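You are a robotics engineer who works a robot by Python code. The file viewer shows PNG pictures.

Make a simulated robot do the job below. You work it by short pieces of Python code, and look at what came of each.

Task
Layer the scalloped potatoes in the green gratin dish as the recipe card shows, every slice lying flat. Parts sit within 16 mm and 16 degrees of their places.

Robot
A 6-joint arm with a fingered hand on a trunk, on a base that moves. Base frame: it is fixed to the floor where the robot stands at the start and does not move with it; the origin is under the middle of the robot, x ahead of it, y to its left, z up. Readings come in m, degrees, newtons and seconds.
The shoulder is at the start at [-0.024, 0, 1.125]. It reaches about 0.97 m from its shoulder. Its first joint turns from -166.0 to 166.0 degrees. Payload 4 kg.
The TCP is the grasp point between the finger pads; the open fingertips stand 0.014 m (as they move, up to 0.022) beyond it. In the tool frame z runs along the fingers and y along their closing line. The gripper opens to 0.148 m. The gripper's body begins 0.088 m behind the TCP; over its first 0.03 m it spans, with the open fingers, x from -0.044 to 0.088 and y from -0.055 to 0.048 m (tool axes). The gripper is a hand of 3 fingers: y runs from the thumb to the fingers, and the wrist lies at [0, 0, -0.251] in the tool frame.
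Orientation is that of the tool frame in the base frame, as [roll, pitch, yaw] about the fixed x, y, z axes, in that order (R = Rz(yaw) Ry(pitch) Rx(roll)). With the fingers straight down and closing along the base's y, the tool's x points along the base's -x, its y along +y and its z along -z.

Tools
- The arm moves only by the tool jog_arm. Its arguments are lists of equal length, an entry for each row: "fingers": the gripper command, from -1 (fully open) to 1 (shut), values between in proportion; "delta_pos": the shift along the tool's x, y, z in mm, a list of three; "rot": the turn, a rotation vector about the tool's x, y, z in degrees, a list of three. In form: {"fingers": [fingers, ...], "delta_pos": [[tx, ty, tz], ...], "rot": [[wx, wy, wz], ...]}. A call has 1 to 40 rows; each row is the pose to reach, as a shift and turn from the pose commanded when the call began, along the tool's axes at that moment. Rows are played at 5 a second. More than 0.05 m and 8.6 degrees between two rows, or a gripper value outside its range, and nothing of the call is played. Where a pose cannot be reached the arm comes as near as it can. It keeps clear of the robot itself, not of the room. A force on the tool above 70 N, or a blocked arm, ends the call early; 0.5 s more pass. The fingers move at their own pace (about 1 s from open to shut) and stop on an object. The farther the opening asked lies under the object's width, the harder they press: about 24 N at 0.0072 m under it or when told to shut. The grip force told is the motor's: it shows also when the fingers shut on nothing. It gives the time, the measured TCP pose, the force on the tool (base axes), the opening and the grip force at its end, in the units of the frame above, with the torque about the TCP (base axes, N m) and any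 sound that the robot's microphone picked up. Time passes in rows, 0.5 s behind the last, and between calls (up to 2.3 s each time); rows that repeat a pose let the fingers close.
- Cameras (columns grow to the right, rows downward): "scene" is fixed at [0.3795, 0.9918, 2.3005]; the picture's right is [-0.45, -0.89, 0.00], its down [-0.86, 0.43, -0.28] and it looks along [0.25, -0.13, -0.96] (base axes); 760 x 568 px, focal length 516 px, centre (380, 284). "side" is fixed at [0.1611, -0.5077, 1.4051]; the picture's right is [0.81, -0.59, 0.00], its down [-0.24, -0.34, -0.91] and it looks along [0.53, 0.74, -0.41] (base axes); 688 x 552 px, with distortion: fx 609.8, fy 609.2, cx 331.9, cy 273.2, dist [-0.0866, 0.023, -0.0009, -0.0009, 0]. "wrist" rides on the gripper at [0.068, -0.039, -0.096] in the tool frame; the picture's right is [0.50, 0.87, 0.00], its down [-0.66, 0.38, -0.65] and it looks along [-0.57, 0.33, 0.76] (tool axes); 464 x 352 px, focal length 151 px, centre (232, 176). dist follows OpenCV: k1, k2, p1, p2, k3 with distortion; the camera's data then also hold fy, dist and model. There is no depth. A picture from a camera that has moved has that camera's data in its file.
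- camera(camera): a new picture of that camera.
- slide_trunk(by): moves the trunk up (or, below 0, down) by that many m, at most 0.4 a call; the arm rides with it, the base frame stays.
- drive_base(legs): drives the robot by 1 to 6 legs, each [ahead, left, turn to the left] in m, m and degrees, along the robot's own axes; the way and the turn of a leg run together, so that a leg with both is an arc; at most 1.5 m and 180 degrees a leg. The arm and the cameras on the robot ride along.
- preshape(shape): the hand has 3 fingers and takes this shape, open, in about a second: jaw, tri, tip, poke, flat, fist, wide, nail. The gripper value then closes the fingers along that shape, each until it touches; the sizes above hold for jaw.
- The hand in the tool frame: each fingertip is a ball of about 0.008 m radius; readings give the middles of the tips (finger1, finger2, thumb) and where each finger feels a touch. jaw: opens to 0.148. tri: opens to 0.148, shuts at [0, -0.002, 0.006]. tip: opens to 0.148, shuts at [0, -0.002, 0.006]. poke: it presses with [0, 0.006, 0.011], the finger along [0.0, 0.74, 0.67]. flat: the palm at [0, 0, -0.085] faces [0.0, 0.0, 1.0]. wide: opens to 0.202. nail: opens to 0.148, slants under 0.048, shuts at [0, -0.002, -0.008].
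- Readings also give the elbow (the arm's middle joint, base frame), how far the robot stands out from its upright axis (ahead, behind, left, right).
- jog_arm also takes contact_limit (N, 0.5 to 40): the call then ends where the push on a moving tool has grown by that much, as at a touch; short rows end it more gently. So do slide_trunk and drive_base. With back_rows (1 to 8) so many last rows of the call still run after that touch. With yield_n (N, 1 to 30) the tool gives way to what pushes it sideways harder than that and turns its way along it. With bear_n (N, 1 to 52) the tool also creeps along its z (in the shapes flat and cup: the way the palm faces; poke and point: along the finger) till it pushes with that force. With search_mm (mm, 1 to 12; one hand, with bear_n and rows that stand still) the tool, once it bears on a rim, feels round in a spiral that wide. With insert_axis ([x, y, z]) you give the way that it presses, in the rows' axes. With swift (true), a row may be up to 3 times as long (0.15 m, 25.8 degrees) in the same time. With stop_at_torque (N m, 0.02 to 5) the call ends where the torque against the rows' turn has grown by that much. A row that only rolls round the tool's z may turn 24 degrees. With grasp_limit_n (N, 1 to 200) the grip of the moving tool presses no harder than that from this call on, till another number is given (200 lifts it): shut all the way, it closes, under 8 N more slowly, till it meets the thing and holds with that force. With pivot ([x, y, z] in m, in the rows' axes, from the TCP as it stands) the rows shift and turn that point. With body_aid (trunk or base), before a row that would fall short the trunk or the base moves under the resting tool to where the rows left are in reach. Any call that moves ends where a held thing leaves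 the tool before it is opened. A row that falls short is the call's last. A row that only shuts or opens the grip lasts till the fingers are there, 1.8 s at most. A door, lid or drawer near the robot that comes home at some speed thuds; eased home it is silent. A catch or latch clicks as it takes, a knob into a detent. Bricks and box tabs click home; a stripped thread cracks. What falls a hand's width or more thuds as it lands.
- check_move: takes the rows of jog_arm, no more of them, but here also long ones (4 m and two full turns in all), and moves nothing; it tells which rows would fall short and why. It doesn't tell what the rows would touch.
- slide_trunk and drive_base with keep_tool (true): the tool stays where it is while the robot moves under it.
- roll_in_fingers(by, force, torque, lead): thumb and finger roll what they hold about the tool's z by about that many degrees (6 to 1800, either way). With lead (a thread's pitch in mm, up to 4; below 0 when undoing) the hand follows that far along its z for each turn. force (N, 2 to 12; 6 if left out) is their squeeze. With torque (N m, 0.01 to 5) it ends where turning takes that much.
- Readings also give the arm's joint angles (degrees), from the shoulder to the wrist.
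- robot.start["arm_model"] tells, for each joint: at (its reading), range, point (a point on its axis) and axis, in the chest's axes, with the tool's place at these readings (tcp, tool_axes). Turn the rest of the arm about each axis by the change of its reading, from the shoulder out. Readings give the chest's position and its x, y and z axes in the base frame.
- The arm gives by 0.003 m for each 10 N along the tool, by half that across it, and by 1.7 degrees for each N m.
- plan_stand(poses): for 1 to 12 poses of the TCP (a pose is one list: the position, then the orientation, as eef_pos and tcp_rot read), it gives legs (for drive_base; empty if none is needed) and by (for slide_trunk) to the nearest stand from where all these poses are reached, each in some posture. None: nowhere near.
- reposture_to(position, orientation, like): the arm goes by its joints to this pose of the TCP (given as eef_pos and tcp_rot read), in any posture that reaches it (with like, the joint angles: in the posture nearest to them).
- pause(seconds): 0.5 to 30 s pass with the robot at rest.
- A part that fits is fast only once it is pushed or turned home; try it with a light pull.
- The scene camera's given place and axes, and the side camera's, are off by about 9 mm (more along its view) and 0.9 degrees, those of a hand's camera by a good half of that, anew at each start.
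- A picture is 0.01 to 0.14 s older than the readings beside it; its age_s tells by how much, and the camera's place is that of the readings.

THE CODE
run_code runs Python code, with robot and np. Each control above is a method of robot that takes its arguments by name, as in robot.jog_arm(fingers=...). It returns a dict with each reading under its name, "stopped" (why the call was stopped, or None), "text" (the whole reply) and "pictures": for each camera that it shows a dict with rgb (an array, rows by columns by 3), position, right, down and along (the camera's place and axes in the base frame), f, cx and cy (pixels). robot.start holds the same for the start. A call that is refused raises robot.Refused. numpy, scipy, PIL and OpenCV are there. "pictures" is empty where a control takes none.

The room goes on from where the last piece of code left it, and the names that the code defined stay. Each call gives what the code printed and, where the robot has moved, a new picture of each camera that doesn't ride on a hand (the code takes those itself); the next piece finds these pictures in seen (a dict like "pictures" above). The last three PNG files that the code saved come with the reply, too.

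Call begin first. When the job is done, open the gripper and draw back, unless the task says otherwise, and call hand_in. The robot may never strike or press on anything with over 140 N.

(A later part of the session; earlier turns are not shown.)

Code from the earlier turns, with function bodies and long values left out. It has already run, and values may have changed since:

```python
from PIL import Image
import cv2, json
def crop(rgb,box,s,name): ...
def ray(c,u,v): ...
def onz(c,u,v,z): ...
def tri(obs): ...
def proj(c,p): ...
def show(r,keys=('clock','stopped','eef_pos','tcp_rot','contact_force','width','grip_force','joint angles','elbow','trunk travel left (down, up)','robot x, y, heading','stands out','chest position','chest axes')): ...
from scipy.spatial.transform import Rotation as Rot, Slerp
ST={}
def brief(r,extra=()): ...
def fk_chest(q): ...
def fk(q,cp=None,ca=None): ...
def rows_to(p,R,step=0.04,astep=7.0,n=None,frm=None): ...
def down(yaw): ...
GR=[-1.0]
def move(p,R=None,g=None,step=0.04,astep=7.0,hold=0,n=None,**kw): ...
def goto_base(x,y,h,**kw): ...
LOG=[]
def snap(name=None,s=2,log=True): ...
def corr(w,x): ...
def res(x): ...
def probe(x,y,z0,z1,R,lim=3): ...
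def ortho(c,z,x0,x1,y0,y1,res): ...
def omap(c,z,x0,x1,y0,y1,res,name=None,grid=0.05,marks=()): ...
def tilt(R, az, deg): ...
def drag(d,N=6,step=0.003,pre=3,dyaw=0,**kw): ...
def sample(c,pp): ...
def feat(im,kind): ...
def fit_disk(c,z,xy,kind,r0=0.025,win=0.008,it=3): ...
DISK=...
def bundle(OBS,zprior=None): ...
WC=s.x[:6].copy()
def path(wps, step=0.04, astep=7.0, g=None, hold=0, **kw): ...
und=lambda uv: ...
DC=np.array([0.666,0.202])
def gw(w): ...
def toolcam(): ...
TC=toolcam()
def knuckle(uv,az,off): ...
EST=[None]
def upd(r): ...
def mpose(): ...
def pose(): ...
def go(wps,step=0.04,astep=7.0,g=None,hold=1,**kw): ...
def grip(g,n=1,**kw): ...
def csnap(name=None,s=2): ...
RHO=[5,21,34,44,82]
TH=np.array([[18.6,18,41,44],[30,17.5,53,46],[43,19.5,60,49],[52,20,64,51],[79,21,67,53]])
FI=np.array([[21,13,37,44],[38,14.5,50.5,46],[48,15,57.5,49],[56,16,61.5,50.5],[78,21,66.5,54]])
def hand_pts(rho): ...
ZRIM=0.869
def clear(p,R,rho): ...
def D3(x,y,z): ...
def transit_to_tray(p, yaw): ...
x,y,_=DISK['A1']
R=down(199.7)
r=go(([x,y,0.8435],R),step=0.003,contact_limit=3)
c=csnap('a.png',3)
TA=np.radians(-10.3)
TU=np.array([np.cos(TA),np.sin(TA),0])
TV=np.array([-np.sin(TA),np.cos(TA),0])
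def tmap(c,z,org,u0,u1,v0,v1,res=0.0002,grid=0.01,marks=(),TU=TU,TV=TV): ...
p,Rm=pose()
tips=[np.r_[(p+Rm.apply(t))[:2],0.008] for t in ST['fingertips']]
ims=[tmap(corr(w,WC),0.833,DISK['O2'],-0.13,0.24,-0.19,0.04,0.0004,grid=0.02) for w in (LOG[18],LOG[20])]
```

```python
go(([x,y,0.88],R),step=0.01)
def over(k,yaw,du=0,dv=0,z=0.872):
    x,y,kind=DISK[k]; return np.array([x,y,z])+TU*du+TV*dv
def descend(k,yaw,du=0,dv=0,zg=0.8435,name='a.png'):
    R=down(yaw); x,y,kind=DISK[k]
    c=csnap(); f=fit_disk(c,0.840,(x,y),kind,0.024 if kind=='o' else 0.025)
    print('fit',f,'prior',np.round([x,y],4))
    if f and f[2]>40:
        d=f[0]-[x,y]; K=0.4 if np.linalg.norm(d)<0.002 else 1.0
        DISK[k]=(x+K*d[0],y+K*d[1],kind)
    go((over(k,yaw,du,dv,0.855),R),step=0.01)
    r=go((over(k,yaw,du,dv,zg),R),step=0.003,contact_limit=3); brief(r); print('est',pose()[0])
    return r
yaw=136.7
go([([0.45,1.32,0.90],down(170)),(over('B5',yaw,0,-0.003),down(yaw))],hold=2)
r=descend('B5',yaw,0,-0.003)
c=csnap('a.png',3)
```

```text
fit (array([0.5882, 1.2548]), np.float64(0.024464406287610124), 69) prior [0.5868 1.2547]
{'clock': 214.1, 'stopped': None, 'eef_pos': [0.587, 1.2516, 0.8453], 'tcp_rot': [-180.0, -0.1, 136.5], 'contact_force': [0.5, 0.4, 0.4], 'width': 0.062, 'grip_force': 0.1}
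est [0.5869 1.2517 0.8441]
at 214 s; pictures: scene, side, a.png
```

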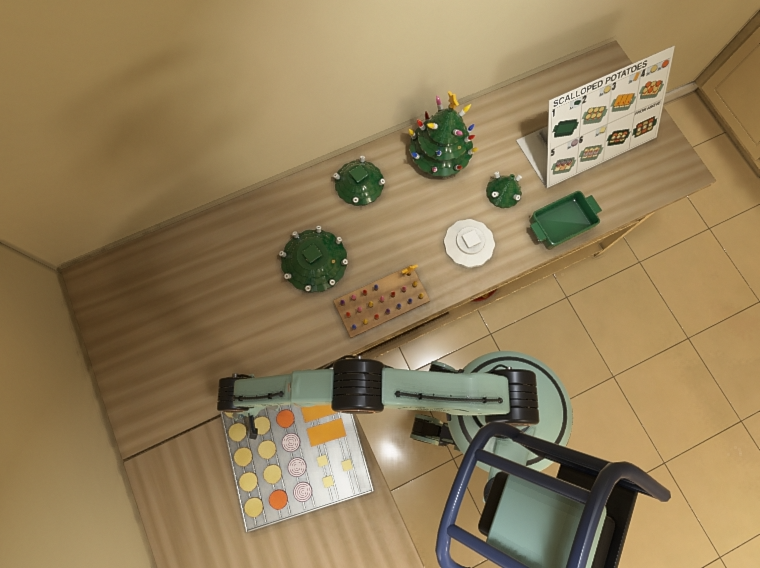

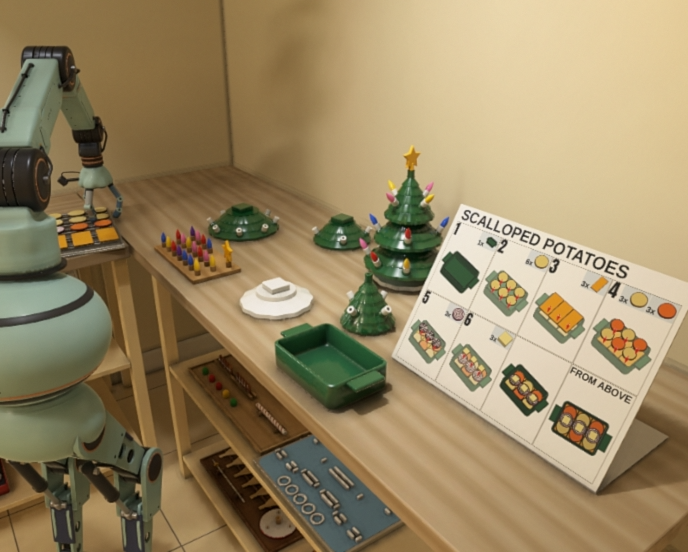

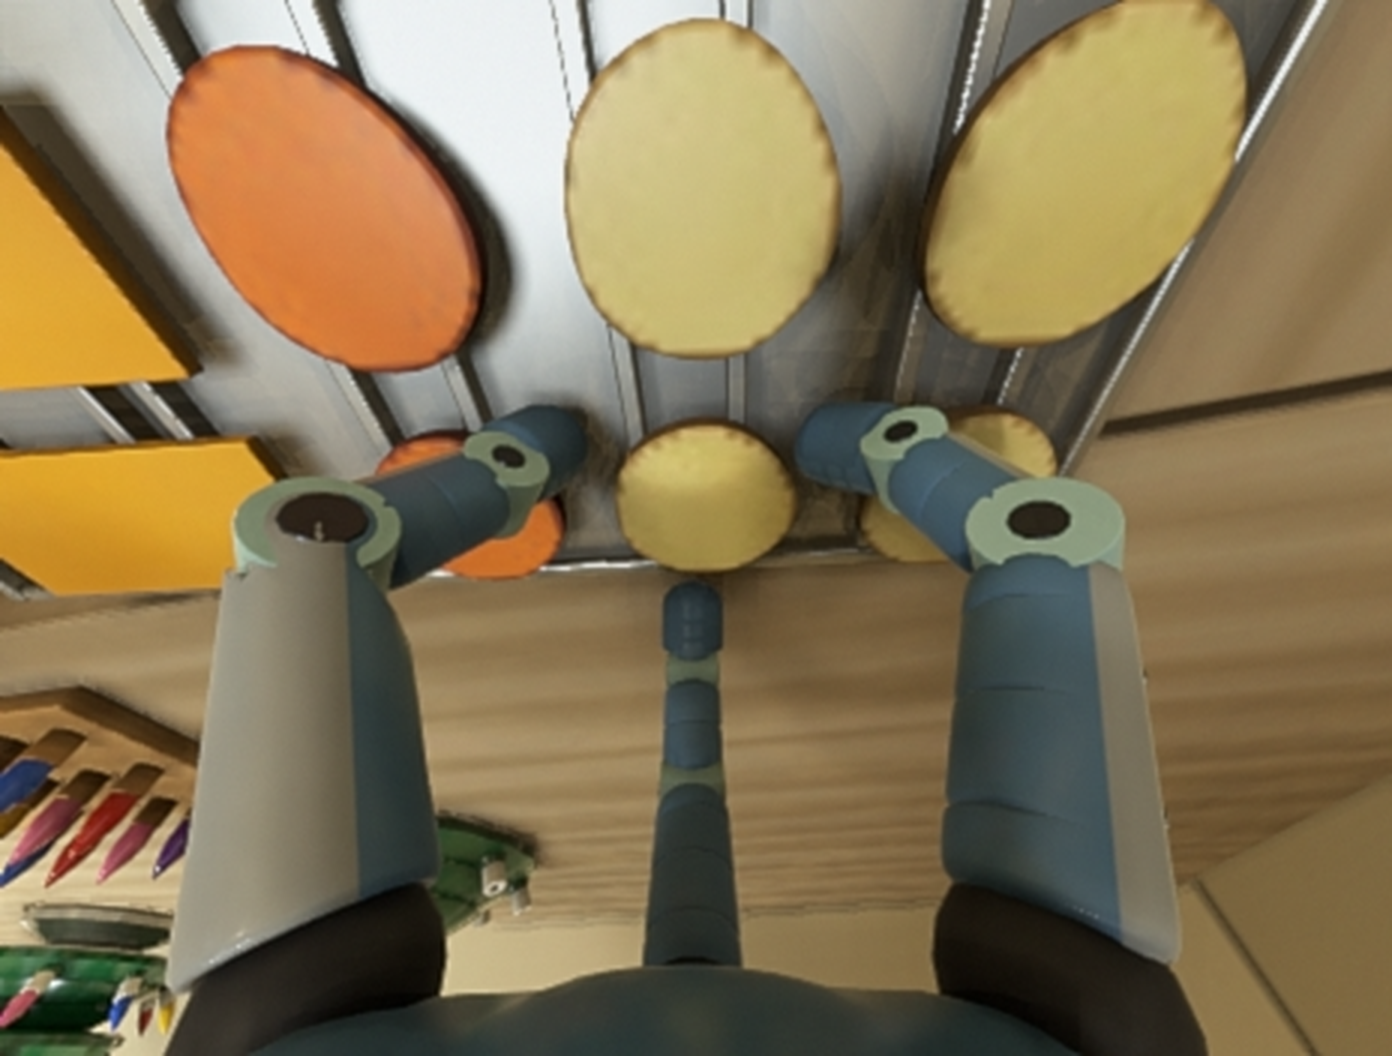

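```python
def inhand(c,kind='p',r0=0.025,ztool=0.003):
    # disk top plane in the tool frame, seen by the tool-fixed camera
    cc=dict(TC);cc['rgb']=c['rgb']
    return fit_disk(cc,ztool,(0,0),kind,r0,0.006)
r=grip(1,10,grasp_limit_n=4); print(r['text'])
p,R=pose()
r=go((p+[0,0,0.025],R),step=0.005); brief(r,('fingertips',))
c=csnap('a.png',3); print(inhand(c))
r=upd(robot.pause(seconds=6)); brief(r,('fingertips',))
c=csnap(); print(inhand(c))
```

```text
clock: 217.1
eef_pos: [0.588, 1.2505, 0.8435]
tcp_rot: [179.9, 0.0, 136.5]
contact_force: [1.6, -0.2, 2.8]
mean force: [1.43, -0.45, 1.79]
wrist_torque: [-0.01, -0.05, 0.02]
width: 0.0451
grip_force: 4.3
shape: tri
fingertips: [[0.0272, 0.016, 0.0057], [-0.0278, 0.0164, 0.0058], [0.0, -0.0288, 0.0052]]
touch: [[0.0214, 0.0146, 0.0057], [-0.0242, 0.0139, 0.0099], [0.0, -0.0228, 0.0057]]
joint angles: [-16.8, 50.8, 0.0, 71.7, -3.0, 50.0, 17.9]
elbow: [0.4583, 0.9887, 1.2868]
joints allow a turn about the tool's z of: [150.0, -190.0]
trunk travel left (down, up): [-0.273, 0.044]
robot x, y, heading: [0.314, 0.7107, 45.8]
stands out: [0.632, 0.28, 0.342, 0.26]
chest position: [0.2765, 0.6716, 1.1272]
chest axes: [[0.6909, 0.7103, -0.1347], [-0.7168, 0.6973, 0.0002], [0.0941, 0.0964, 0.9909]]
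{'clock': 218.7, 'stopped': None, 'eef_pos': [0.5873, 1.2506, 0.8682], 'tcp_rot': [-180.0, -0.1, 136.4], 'contact_force': [0.1, -0.3, 0.3], 'width': 0.0447, 'grip_force': 4.5, 'fingertips': [[0.0272, 0.016, 0.0057], [-0.0278, 0.0164, 0.0058], [0.0, -0.0288, 0.0052]]}
(array([0.0011, 0.0006]), np.float64(0.023661136107421946), 58)
{'clock': 224.7, 'stopped': None, 'eef_pos': [0.5871, 1.2507, 0.8681], 'tcp_rot': [180.0, -0.2, 136.5], 'contact_force': [-0.1, 0.6, -0.4], 'width': 0.0438, 'grip_force': 4.3, 'fingertips': [[0.0272, 0.016, 0.0057], [-0.0276, 0.0157, 0.0062], [0.0, -0.0288, 0.0052]]}
(array([0.0015, 0.0005]), np.float64(0.023438529840746094), 63)
at 225 s; pictures: scene, side, a.png
```

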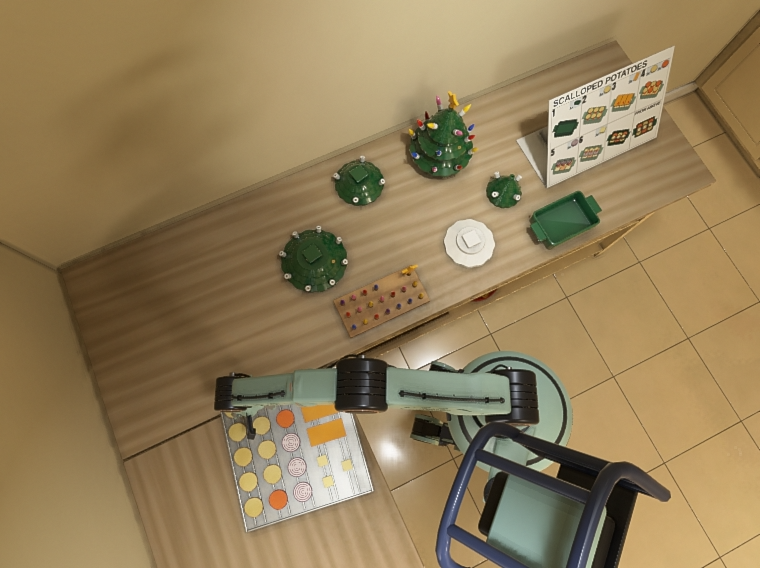

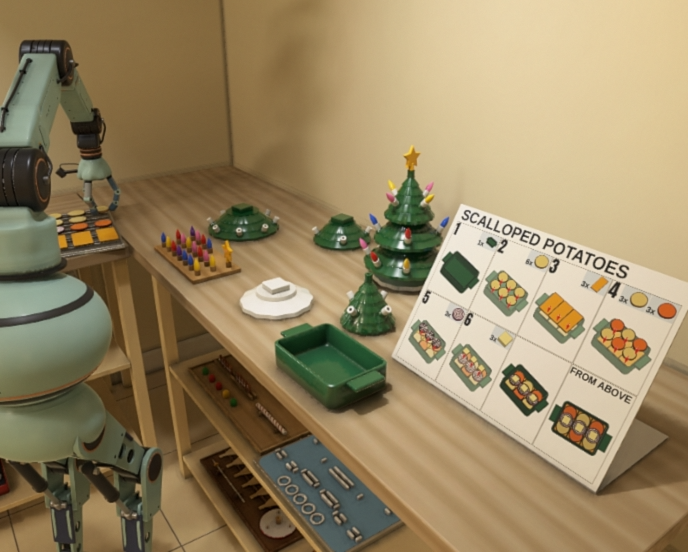

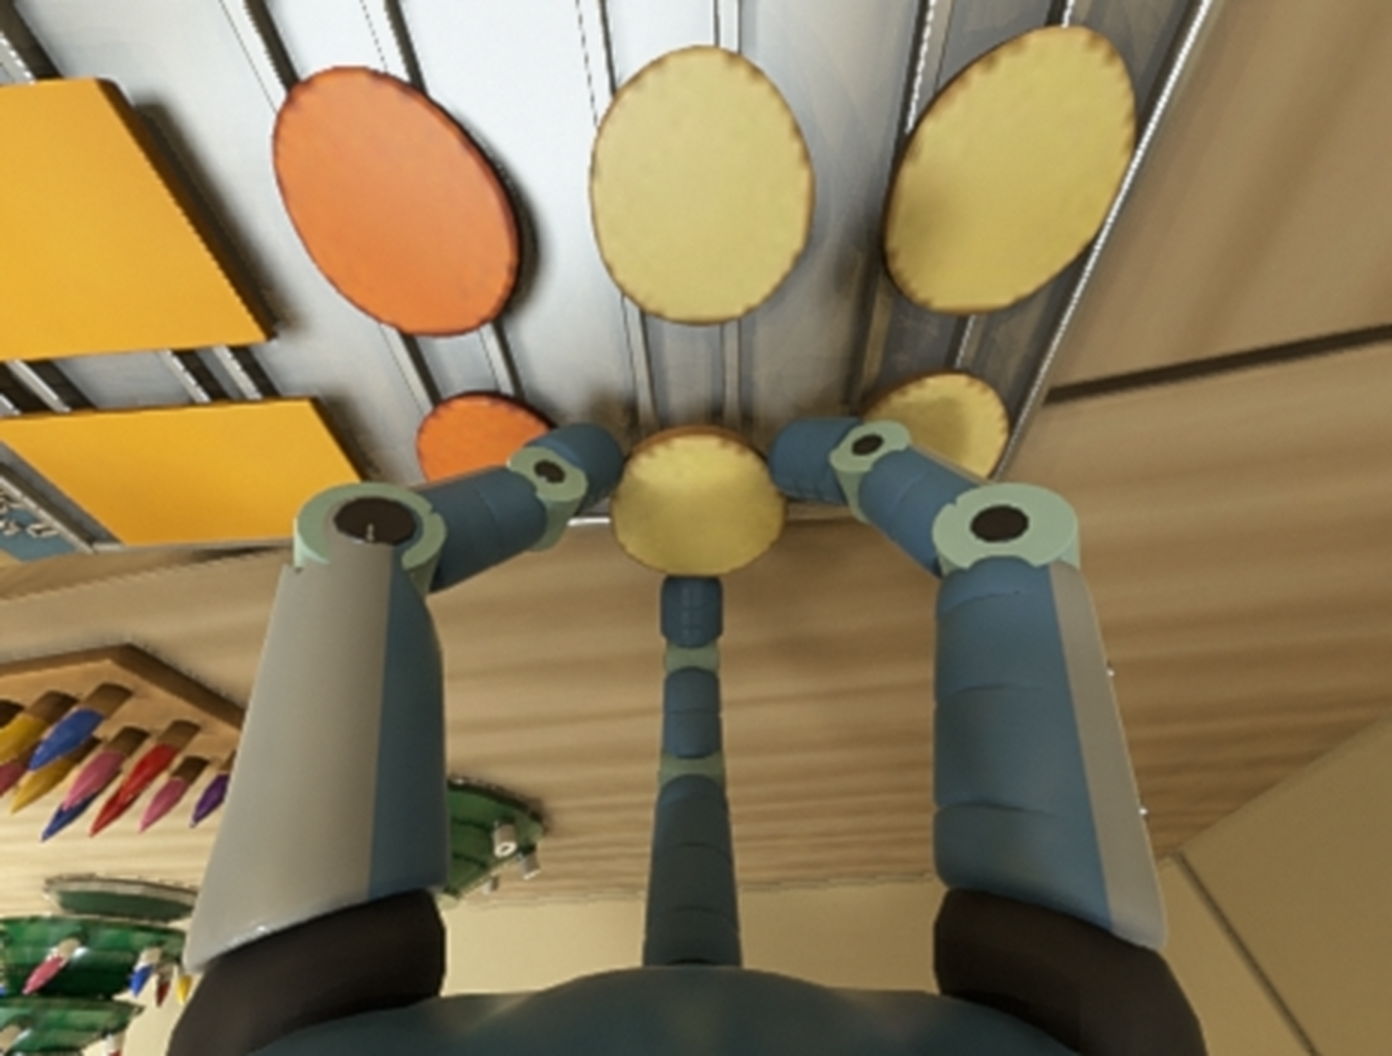

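```python
p,R=pose()
r=go(([p[0],p[1],0.851],R),step=0.005); brief(r,('fingertips','touch'))
for k in range(4):
    c=csnap(); f=inhand(c); print(ST['clock'],f,ST['width'],ST.get('touch'))
    r=upd(robot.pause(seconds=4))
c=csnap(); print(inhand(c))
ims=[cv2.resize(w['rgb'][120:220,170:300],None,fx=5,fy=5,interpolation=cv2.INTER_CUBIC) for w in (LOG[-8],LOG[-7],LOG[-5],LOG[-1])]
Image.fromarray(np.vstack([np.hstack(ims[:2]),np.hstack(ims[2:])])).save('a.png')
```

```text
{'clock': 225.8, 'stopped': None, 'eef_pos': [0.5871, 1.2506, 0.8507], 'tcp_rot': [-179.8, 0.0, 136.3], 'contact_force': [0.8, -0.1, 0.3], 'width': 0.0437, 'grip_force': 3.9, 'fingertips': [[0.0272, 0.016, 0.0057], [-0.0276, 0.0157, 0.0062], [0.0, -0.0288, 0.0052]], 'touch': [[0.0208, 0.0137, 0.0057], [-0.0218, 0.0145, 0.0058], [0.0001, -0.023, 0.0058]]}
225.8 (array([0.0014, 0.0004]), np.float64(0.02366424707881562), 58) 0.0437 [[0.0208, 0.0137, 0.0057], [-0.0218, 0.0145, 0.0058], [0.0001, -0.023, 0.0058]]
229.8 (array([0.0014, 0.0004]), np.float64(0.023648028186053875), 58) 0.0437 [[0.0218, 0.0141, 0.0062], [-0.0215, 0.0141, 0.006], [0.0001, -0.0231, 0.0065]]
233.8 (array([0.0013, 0.0004]), np.float64(0.023911157129450574), 54) 0.0441 [[0.021, 0.0136, 0.0054], [-0.0211, 0.0145, 0.0063], [0.0002, -0.0228, 0.0059]]
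237.8 (array([0.0014, 0.0004]), np.float64(0.023906302731626753), 56) 0.0441 [[0.0226, 0.0132, 0.0064], [-0.0223, 0.0146, 0.0061], [0.0002, -0.0234, 0.0052]]
(array([0.0014, 0.0002]), np.float64(0.02357304224888002), 56)
at 242 s; pictures: scene, side, a.png
```

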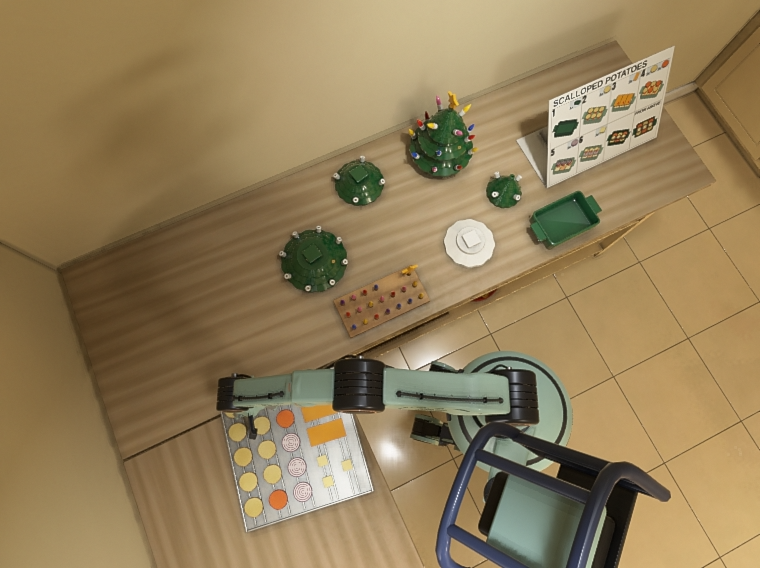

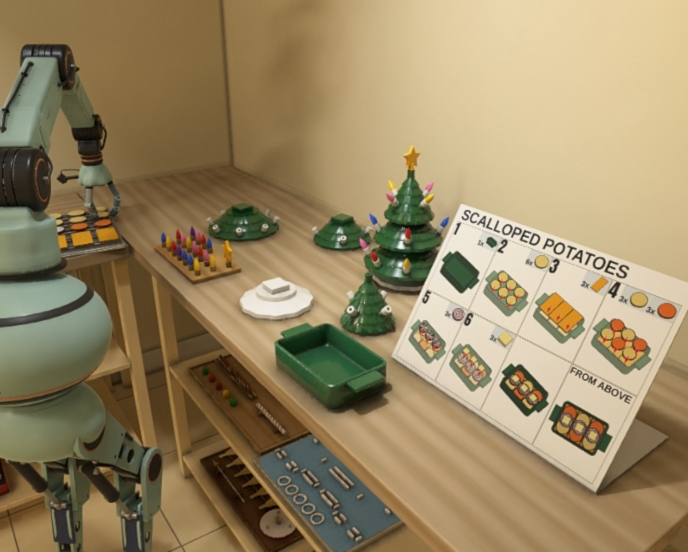

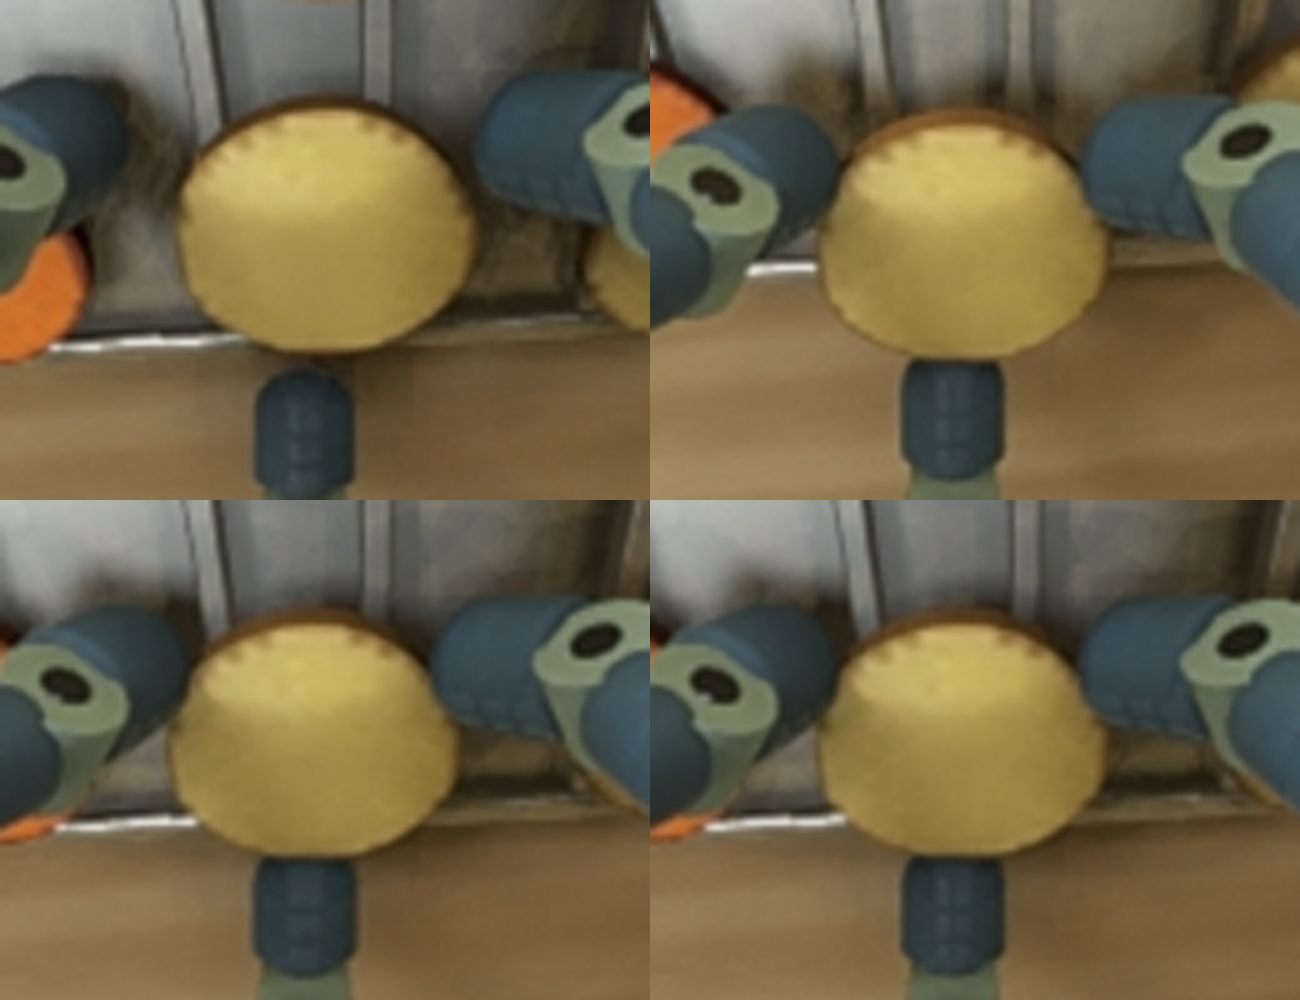

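```python
def transit_to_dish(p,yaw):
    p0,R0=pose(); y0=R0.as_euler('xyz',degrees=True)[2]; y0=(y0-20)%360+20
    go((np.array([p0[0],p0[1],p0[2]+0.024]),R0),step=0.008,hold=0)
    wp=[(np.array([p0[0],p0[1],0.93]),R0)]
    via=[[0.62,1.05,0.96],[0.68,0.80,0.97],[0.68,0.50,0.96]]
    for v,f in zip(via,(0.2,0.45,0.75)): wp.append((np.array(v),down(y0+(yaw-y0)*f)))
    wp.append((np.array([p[0],p[1],0.93]),down(yaw)))
    wp.append((np.array(p),down(yaw)))
    return go(wp,step=0.035,astep=7,hold=2)
r=transit_to_dish(D3(14,-19,0.895),90); brief(r,('touch',))
c=csnap(); print(inhand(c))
R=down(90)
r=go((D3(14,-19,0.855),R),step=0.008,contact_limit=3); brief(r)
if not r['stopped']:
    r=go((D3(14,-19,0.834),R),step=0.002,contact_limit=2.5); brief(r,('touch',))
c=csnap('a.png',3); print(inhand(c))
```

```text
off target by [ 1.8 -0.   7.5]
{'clock': 251.0, 'stopped': None, 'eef_pos': [0.6818, 0.183, 0.9025], 'tcp_rot': [179.9, 0.4, 90.1], 'contact_force': [-0.2, 0.6, -0.1], 'width': 0.0441, 'grip_force': 3.9, 'touch': [[0.022, 0.0133, 0.0062], [-0.0234, 0.0147, 0.0057], [0.0001, -0.0229, 0.0066]]}
(array([0.0003, 0.0008]), np.float64(0.023538248901396903), 48)
{'clock': 253.4, 'stopped': None, 'eef_pos': [0.6803, 0.1837, 0.8538], 'tcp_rot': [179.9, 0.4, 90.1], 'contact_force': [0.7, 0.1, 0.0], 'width': 0.0441, 'grip_force': 4.3}
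STOPPED: stopped in row 8: the force on the tool changed by as much as was asked; the commanded pose now lies on the row's line, as far along as the tool got
{'clock': 255.5, 'stopped': "stopped in row 8: the force on the tool changed by as much as was asked; the commanded pose now lies on the row's line, as far along as the tool got", 'eef_pos': [0.6795, 0.1831, 0.8416], 'tcp_rot': [180.0, -0.1, 90.1], 'contact_force': [0.1, 0.5, -0.8], 'width': 0.0437, 'grip_force': 4.0, 'touch': [[0.0217, 0.0137, 0.0063], [-0.0219, 0.0135, 0.0056], [0.0001, -0.022, 0.0061]]}
(array([0.0009, 0.0011]), np.float64(0.024281897209105265), 56)
at 256 s; pictures: scene, side, a.png
```

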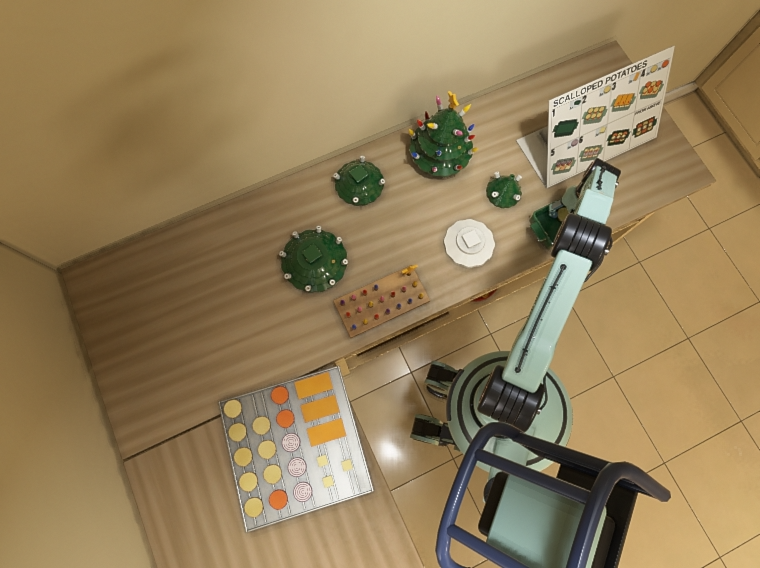

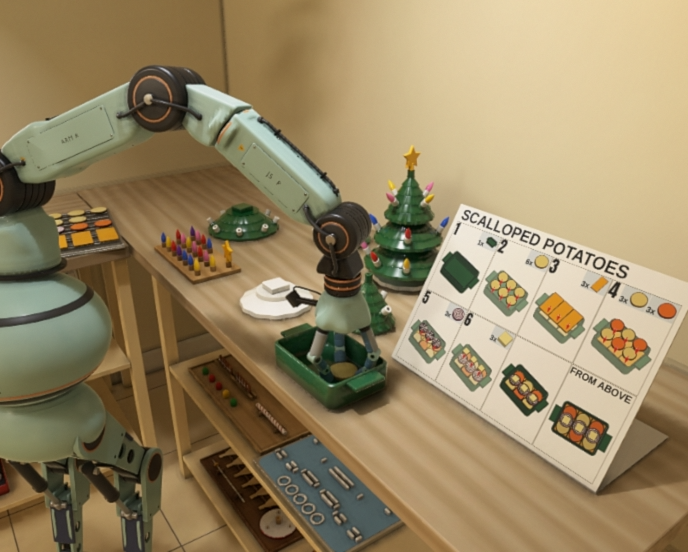

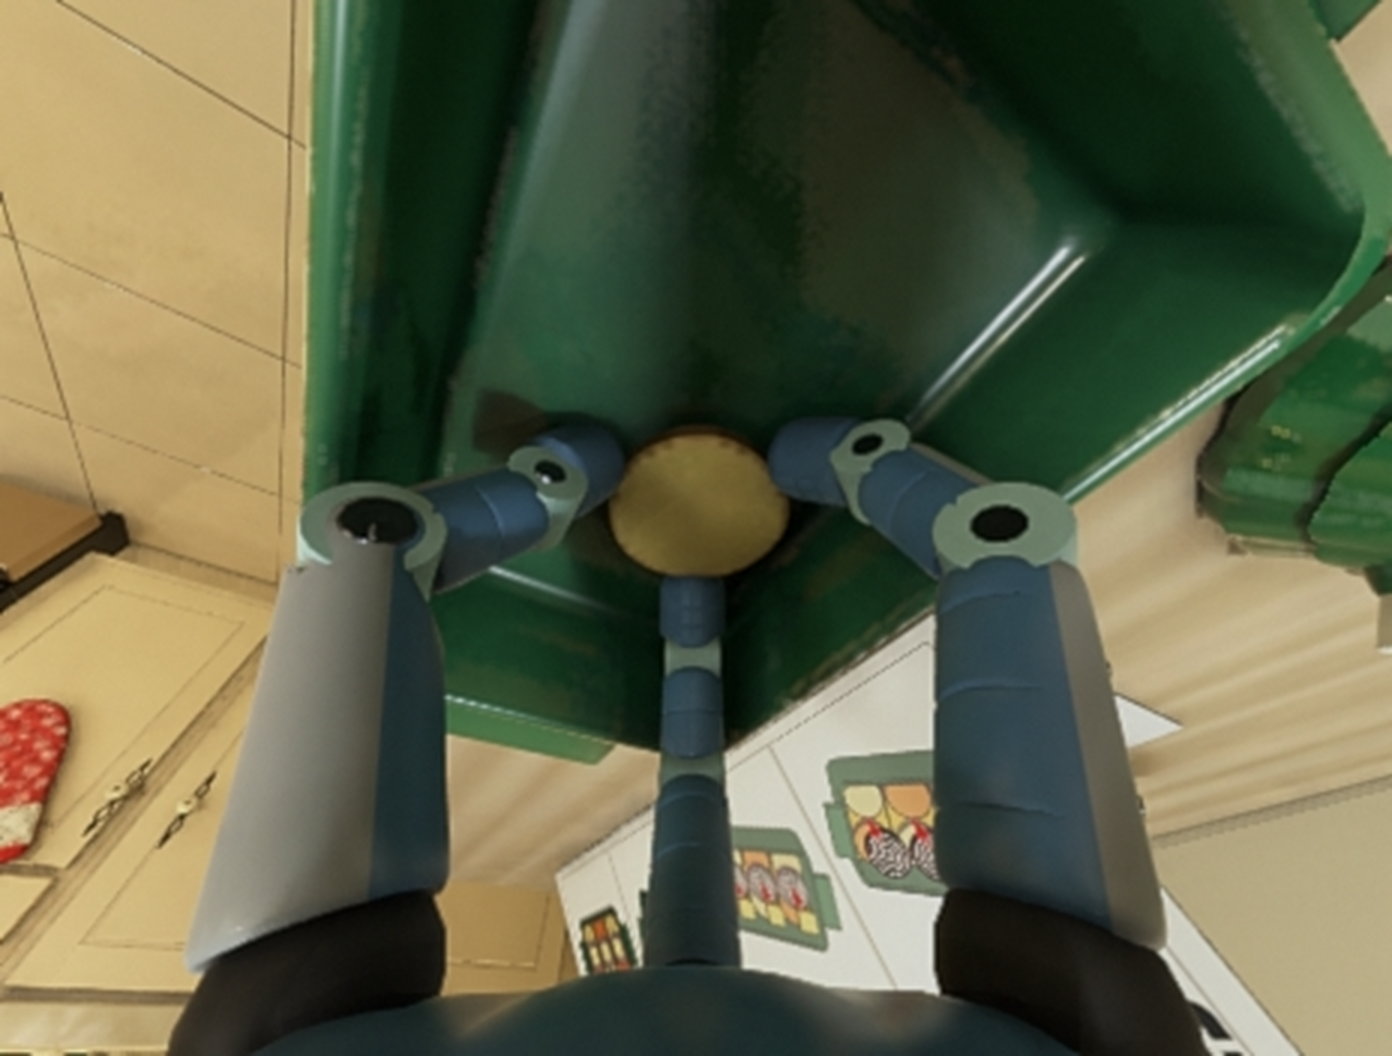

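```python
def dmap(c,z,name=None,res=0.00025,cells=True):
    marks=[(DC[0]+a*0.026,DC[1]+b*0.052,0.025) for a in (-1,1) for b in (-1,0,1)] if cells else ()
    im=tmap(c,z,DC,-0.10,0.10,-0.07,0.07,res,0.01,marks,TU=np.array([0,-1.,0]),TV=np.array([1.,0,0]))
    if name: Image.fromarray(im).save(name)
    return im
def dfit(c,z,xy,kind='p',win=0.008):
    f=fit_disk(c,z,D3(xy[0],xy[1],0)[:2],kind,0.024 if kind=='o' else 0.0245,win)
    return None if f is None else (np.round((f[0]-DC)*1000,1),round(f[1]*1000,1),f[2])
p,R=pose()
r=grip(gw(0.055),6); brief(r)
r=go((p+[0,0,0.045],R),step=0.008,hold=2); brief(r)
c=csnap('b.png',2); print(dfit(c,0.834,(14,-19))); dmap(c,0.834,'a.png');
```

```text
{'clock': 257.5, 'stopped': None, 'eef_pos': [0.6795, 0.1831, 0.8418], 'tcp_rot': [180.0, -0.1, 90.1], 'contact_force': [0.4, 0.5, -0.1], 'width': 0.0548, 'grip_force': 0.1}
{'clock': 259.2, 'stopped': None, 'eef_pos': [0.6786, 0.1838, 0.885], 'tcp_rot': [180.0, 0.0, 90.1], 'contact_force': [-0.1, 0.5, 0.6], 'width': 0.0541, 'grip_force': 0.0}
(array([ 15.2, -17.7]), np.float64(24.3), 72)
at 259 s; pictures: scene, side, b.png, a.png
```

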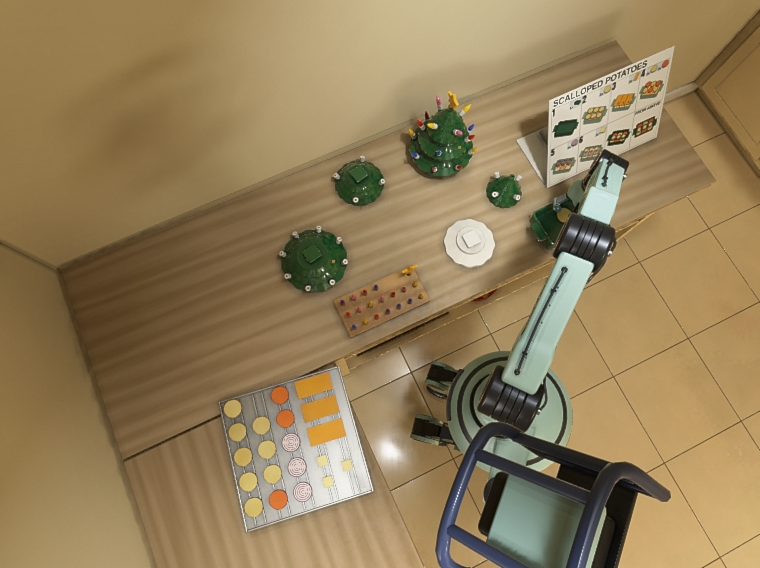

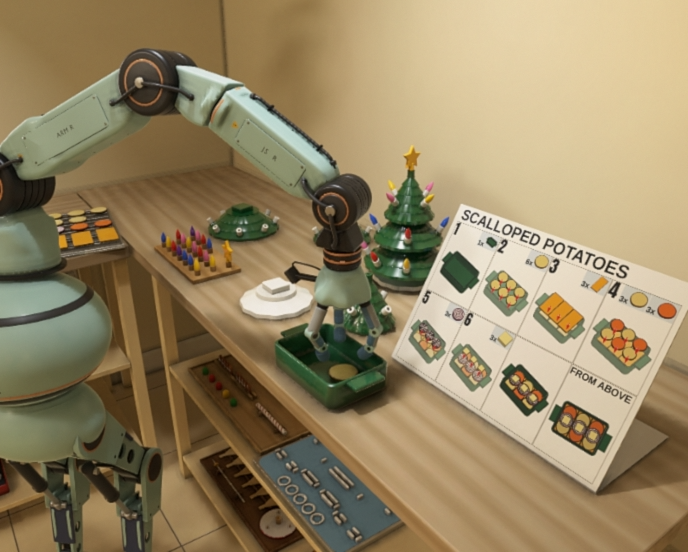

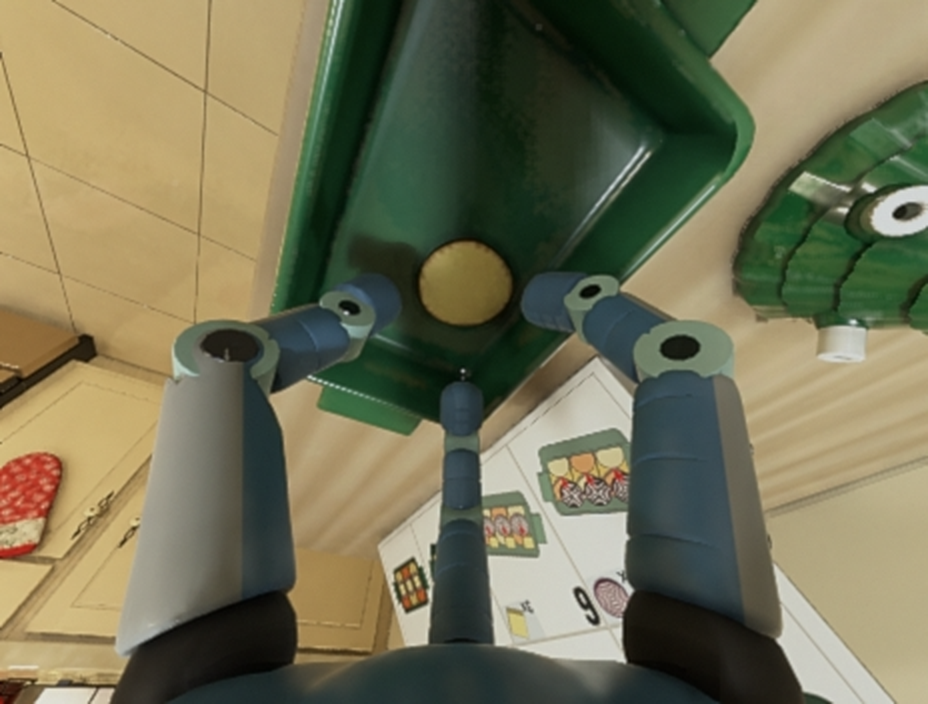

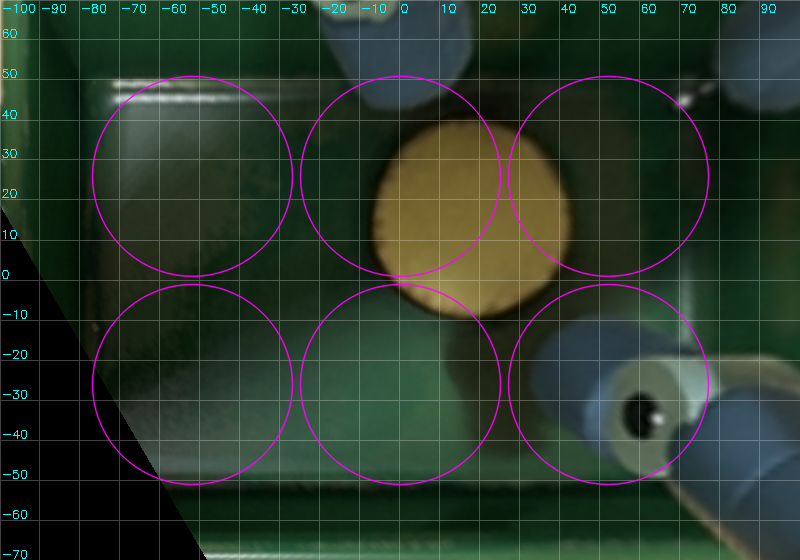

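```python
def slide_top(cur,tgt,ztop,yaw,off=(0,0),wd=0.005,N=2.5,dyaw=0,minclear=1.5):
    cur=np.array(cur,float);tgt=np.array(tgt,float);off=np.array(off,float);R=down(yaw);rho=wd*500+8
    a=D3(*(cur+off),ztop+0.014); 
    ca,sa=np.cos(np.radians(dyaw)),np.sin(np.radians(dyaw)); off2=np.array([ca*off[0]-sa*off[1],sa*off[0]+ca*off[1]])
    b=D3(*(tgt+off2),ztop+0.014)
    cl=(clear(a,R,rho),clear(b,down(yaw+dyaw),rho)); print('clearance',np.round(cl,1))
    assert min(cl)>minclear
    p,R0=pose()
    if p[2]<0.889: go(([p[0],p[1],0.89],R0),step=0.015,hold=0)
    go(([a[0],a[1],0.89],R),g=gw(wd),step=0.02,hold=4)
    go((a+[0,0,0.007],R),step=0.012,hold=2)
    r=go((a-[0,0,0.005],R),step=0.0015,contact_limit=2); 
    if not r['stopped']: print('no touch'); brief(r); return
    print('touch z',r['eef_pos'][2]-0.014)
    r=drag((b-a)[:2],N,0.002,pre=4,dyaw=dyaw)
    p,R=pose()
    go((p+[0,0,0.006],R),step=0.003,hold=0); go(([p[0],p[1],0.89],R),step=0.015,hold=0)
def look(xy=(0,0),yaw=None,z=0.915,wd=0.12):
    R=pose()[1] if yaw is None else down(yaw)
    p,R0=pose()
    if p[2]<0.889: go(([p[0],p[1],0.89],R0),step=0.015,hold=0)
    go((D3(xy[0],xy[1],z),R),step=0.02,hold=0)
    go((D3(xy[0],xy[1],z),R),g=gw(wd),hold=4)
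    return csnap()
for off in ((-4,8),(-6,10),(-5,12)):
    print(off,[round(clear(D3(27.5+off[0],-54+off[1],0.848),down(yw),10.5),1) for yw in (75,90,105,120,135)])
```

```text
(-4, 8) [-5.5, -2.5, -1.6, -6.6, -8.9]
(-6, 10) [-3.6, -0.7, 0.2, -4.6, -7.9]
(-5, 12) [-2.0, 1.1, -0.7, -5.6, -8.8]
at 259 s; pictures: none, as the robot has not moved
```

```python
for off in ((-5,12),(-5,14),(-7,14)):
    print(off,[round(clear(D3(27.5+off[0],-54+off[1],0.848),down(yw),8),1) for yw in (80,85,90,95,100,105)])
slide_top((15.2,-17.7),(27.5,-54),0.834,95,off=(-6,14),wd=0.0)
c=csnap('b.png',2)
c=look((10,-30)); print(dfit(c,0.834,(27,-52),win=0.012)); dmap(c,0.834,'a.png');
```

```text
(-5, 12) [0.6, 1.7, 2.9, 4.4, 2.7, 0.7]
(-5, 14) [2.5, 3.5, 4.7, 4.9, 2.7, 0.7]
(-7, 14) [2.5, 3.5, 4.7, 6.2, 4.7, 2.6]
clearance [17.7  5.9]
STOPPED: stopped in row 6: the force on the tool changed by as much as was asked; the commanded pose now lies on the row's line, as far along as the tool got
touch z 0.8354
{'clock': 269.4, 'stopped': None, 'eef_pos': [0.6888, 0.1621, 0.8486], 'tcp_rot': [179.9, -0.2, 94.8], 'contact_force': [0.3, 0.9, 3.1], 'width': 0.0, 'grip_force': 4.2}
None
at 274 s; pictures: scene, side, b.png, a.png
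```

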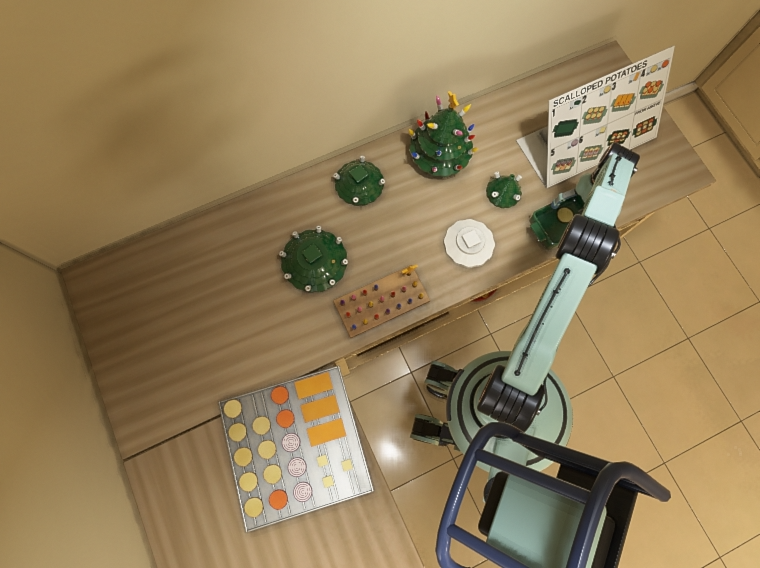

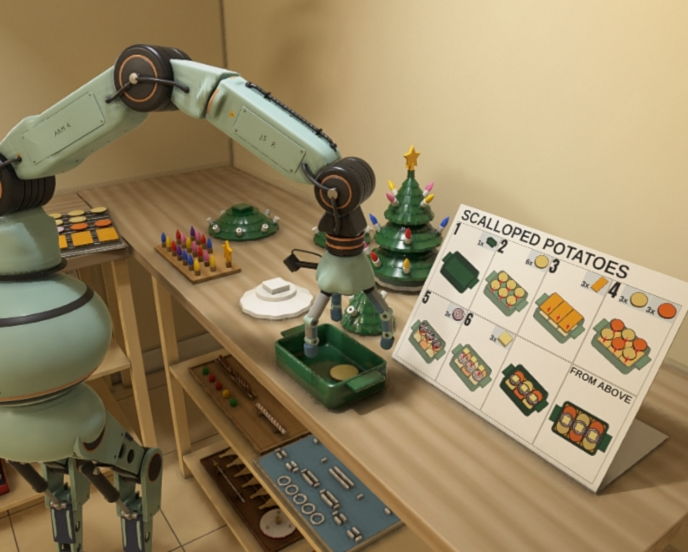

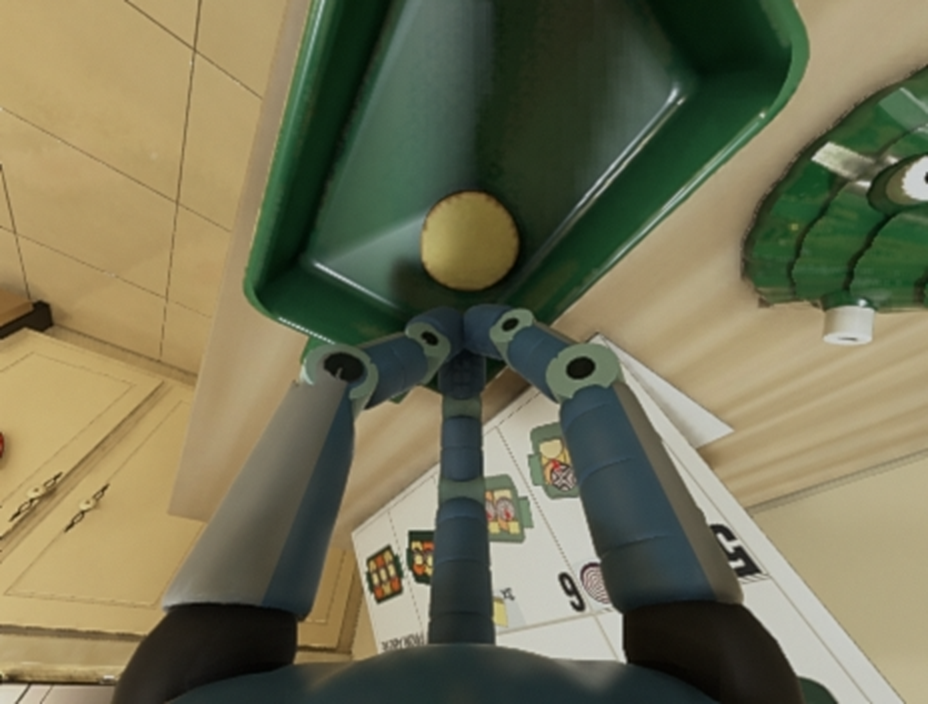

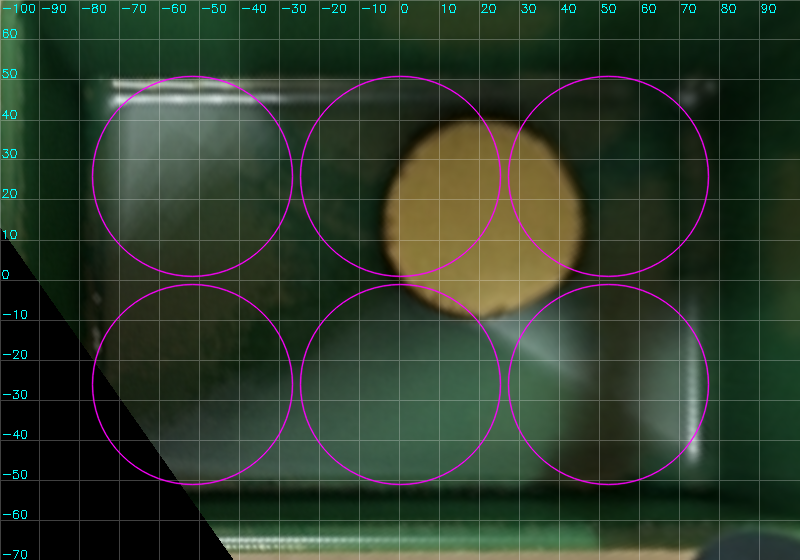

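```python
def yawnow(): return (pose()[1].as_euler('xyz',degrees=True)[2]+110)%360-110
def tips_tool(rho): return np.array([[rho*0.866,rho*0.5,6],[-rho*0.866,rho*0.5,6],[0,-rho,6]])/1000
def plan_push(cur,tgt,zfloor,rho=7,rad=24.5,lead='V',back=5,gap=0.0008,need=3.0,yaw=None,maxlean=16):
    cur=np.array(cur,float);tgt=np.array(tgt,float); d=(tgt-cur)/np.linalg.norm(tgt-cur); az=np.degrees(np.arctan2(d[1],d[0]))
    base=az+90 if lead=='V' else az-90
    opts=[(base+120*k+60)%360-60 for k in range(3)]; opts=[o for o in opts if -45<=o<=175]
    yw=min(opts,key=lambda o:abs(o-yawnow())) if yaw is None else min(opts,key=lambda o:abs(o-yaw))
    L=rad+7.6
    dist=(np.sqrt(L*L-(rho*0.866)**2)+rho*0.5) if lead=='V' else L+rho
    best=None
    for lean in np.arange(0,maxlean+1,2):
        for la in (np.arange(0,360,15) if lean else [0]):
            R=tilt(down(yw),la,lean); T=R.apply(tips_tool(rho))
            z=zfloor+gap+0.008-T[:,2].min(); sh=T.mean(0)*[1,1,0]
            a=D3(*(cur-d*(dist+back)),z)-sh; b=D3(*(tgt-d*dist),z)-sh
            cl=min(clear(a,R,rho),clear(b,R,rho))
            if best is None or cl>best[0]: best=(cl,lean,la,yw,a,b,R)
        if best[0]>=need: break
    return best
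def push(cur,tgt,zfloor,wd=0.0,minclear=2.0,**kw):
    rho=7 if wd==0 else wd*500+8
    cl,lean,la,yw,a,b,R=plan_push(cur,tgt,zfloor,rho,**kw); print('push: clear %.1f lean %d toward %d yaw %.0f'%(cl,lean,la,yw),(a[:2]-DC)*1000,(b[:2]-DC)*1000)
    assert cl>minclear
    p,R0=pose()
    if p[2]<0.889: go(([p[0],p[1],0.89],R0),step=0.015,hold=0)
    if ST['width']>0.07: go((pose()[0],pose()[1]),g=gw(wd),hold=4)
    ym=(yawnow()+yw)/2
    go([([a[0],a[1],0.90],down(ym)),([a[0],a[1],0.89],R)],g=gw(wd),step=0.02,hold=5)
    go((a+[0,0,0.012],R),step=0.012,hold=2)
    r=go((a,R),step=0.003,contact_limit=2.5)
    if r['stopped']:
        dz=r['eef_pos'][2]-a[2]; print('touched %.1f mm early'%(dz*1000))
        if dz>0.0025:
            go(([a[0],a[1],0.89],R),step=0.01); return False
        a[2]=b[2]=r['eef_pos'][2]+0.0005
    r=go((b,R),step=0.003,contact_limit=3.5); brief(r)
    p,_=pose(); d=(b-a)/np.linalg.norm(b-a)
    go([(p-d*0.003,R),(p-d*0.003+[0,0,0.012],R)],step=0.004,hold=0); p,_=pose()
    go(([p[0],p[1],0.89],R),step=0.015,hold=0)
    return True
ZF=0.8272; Z1=0.8348
f=dfit(c,Z1,(15,-21)); print(f)
push(f[0],(27.5,-54),ZF)
c=look((10,-30),95); print(dfit(c,Z1,(27,-52),win=0.012)); dmap(c,Z1,'a.png');
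```

```text
(array([ 15. , -20.4]), np.float64(24.3), 66)
push: clear 3.7 lean 8 toward 0 yaw 140 [ 0.2101 17.1107] [ 14.4535 -21.1755]
{'clock': 288.9, 'stopped': None, 'eef_pos': [0.6793, 0.1805, 0.8426], 'tcp_rot': [175.0, 5.9, 140.1], 'contact_force': [-0.4, 1.2, 2.5], 'width': 0.0, 'grip_force': 3.9}
(array([ 29.1, -53.3]), np.float64(24.3), 69)
at 294 s; pictures: scene, side, a.png
```

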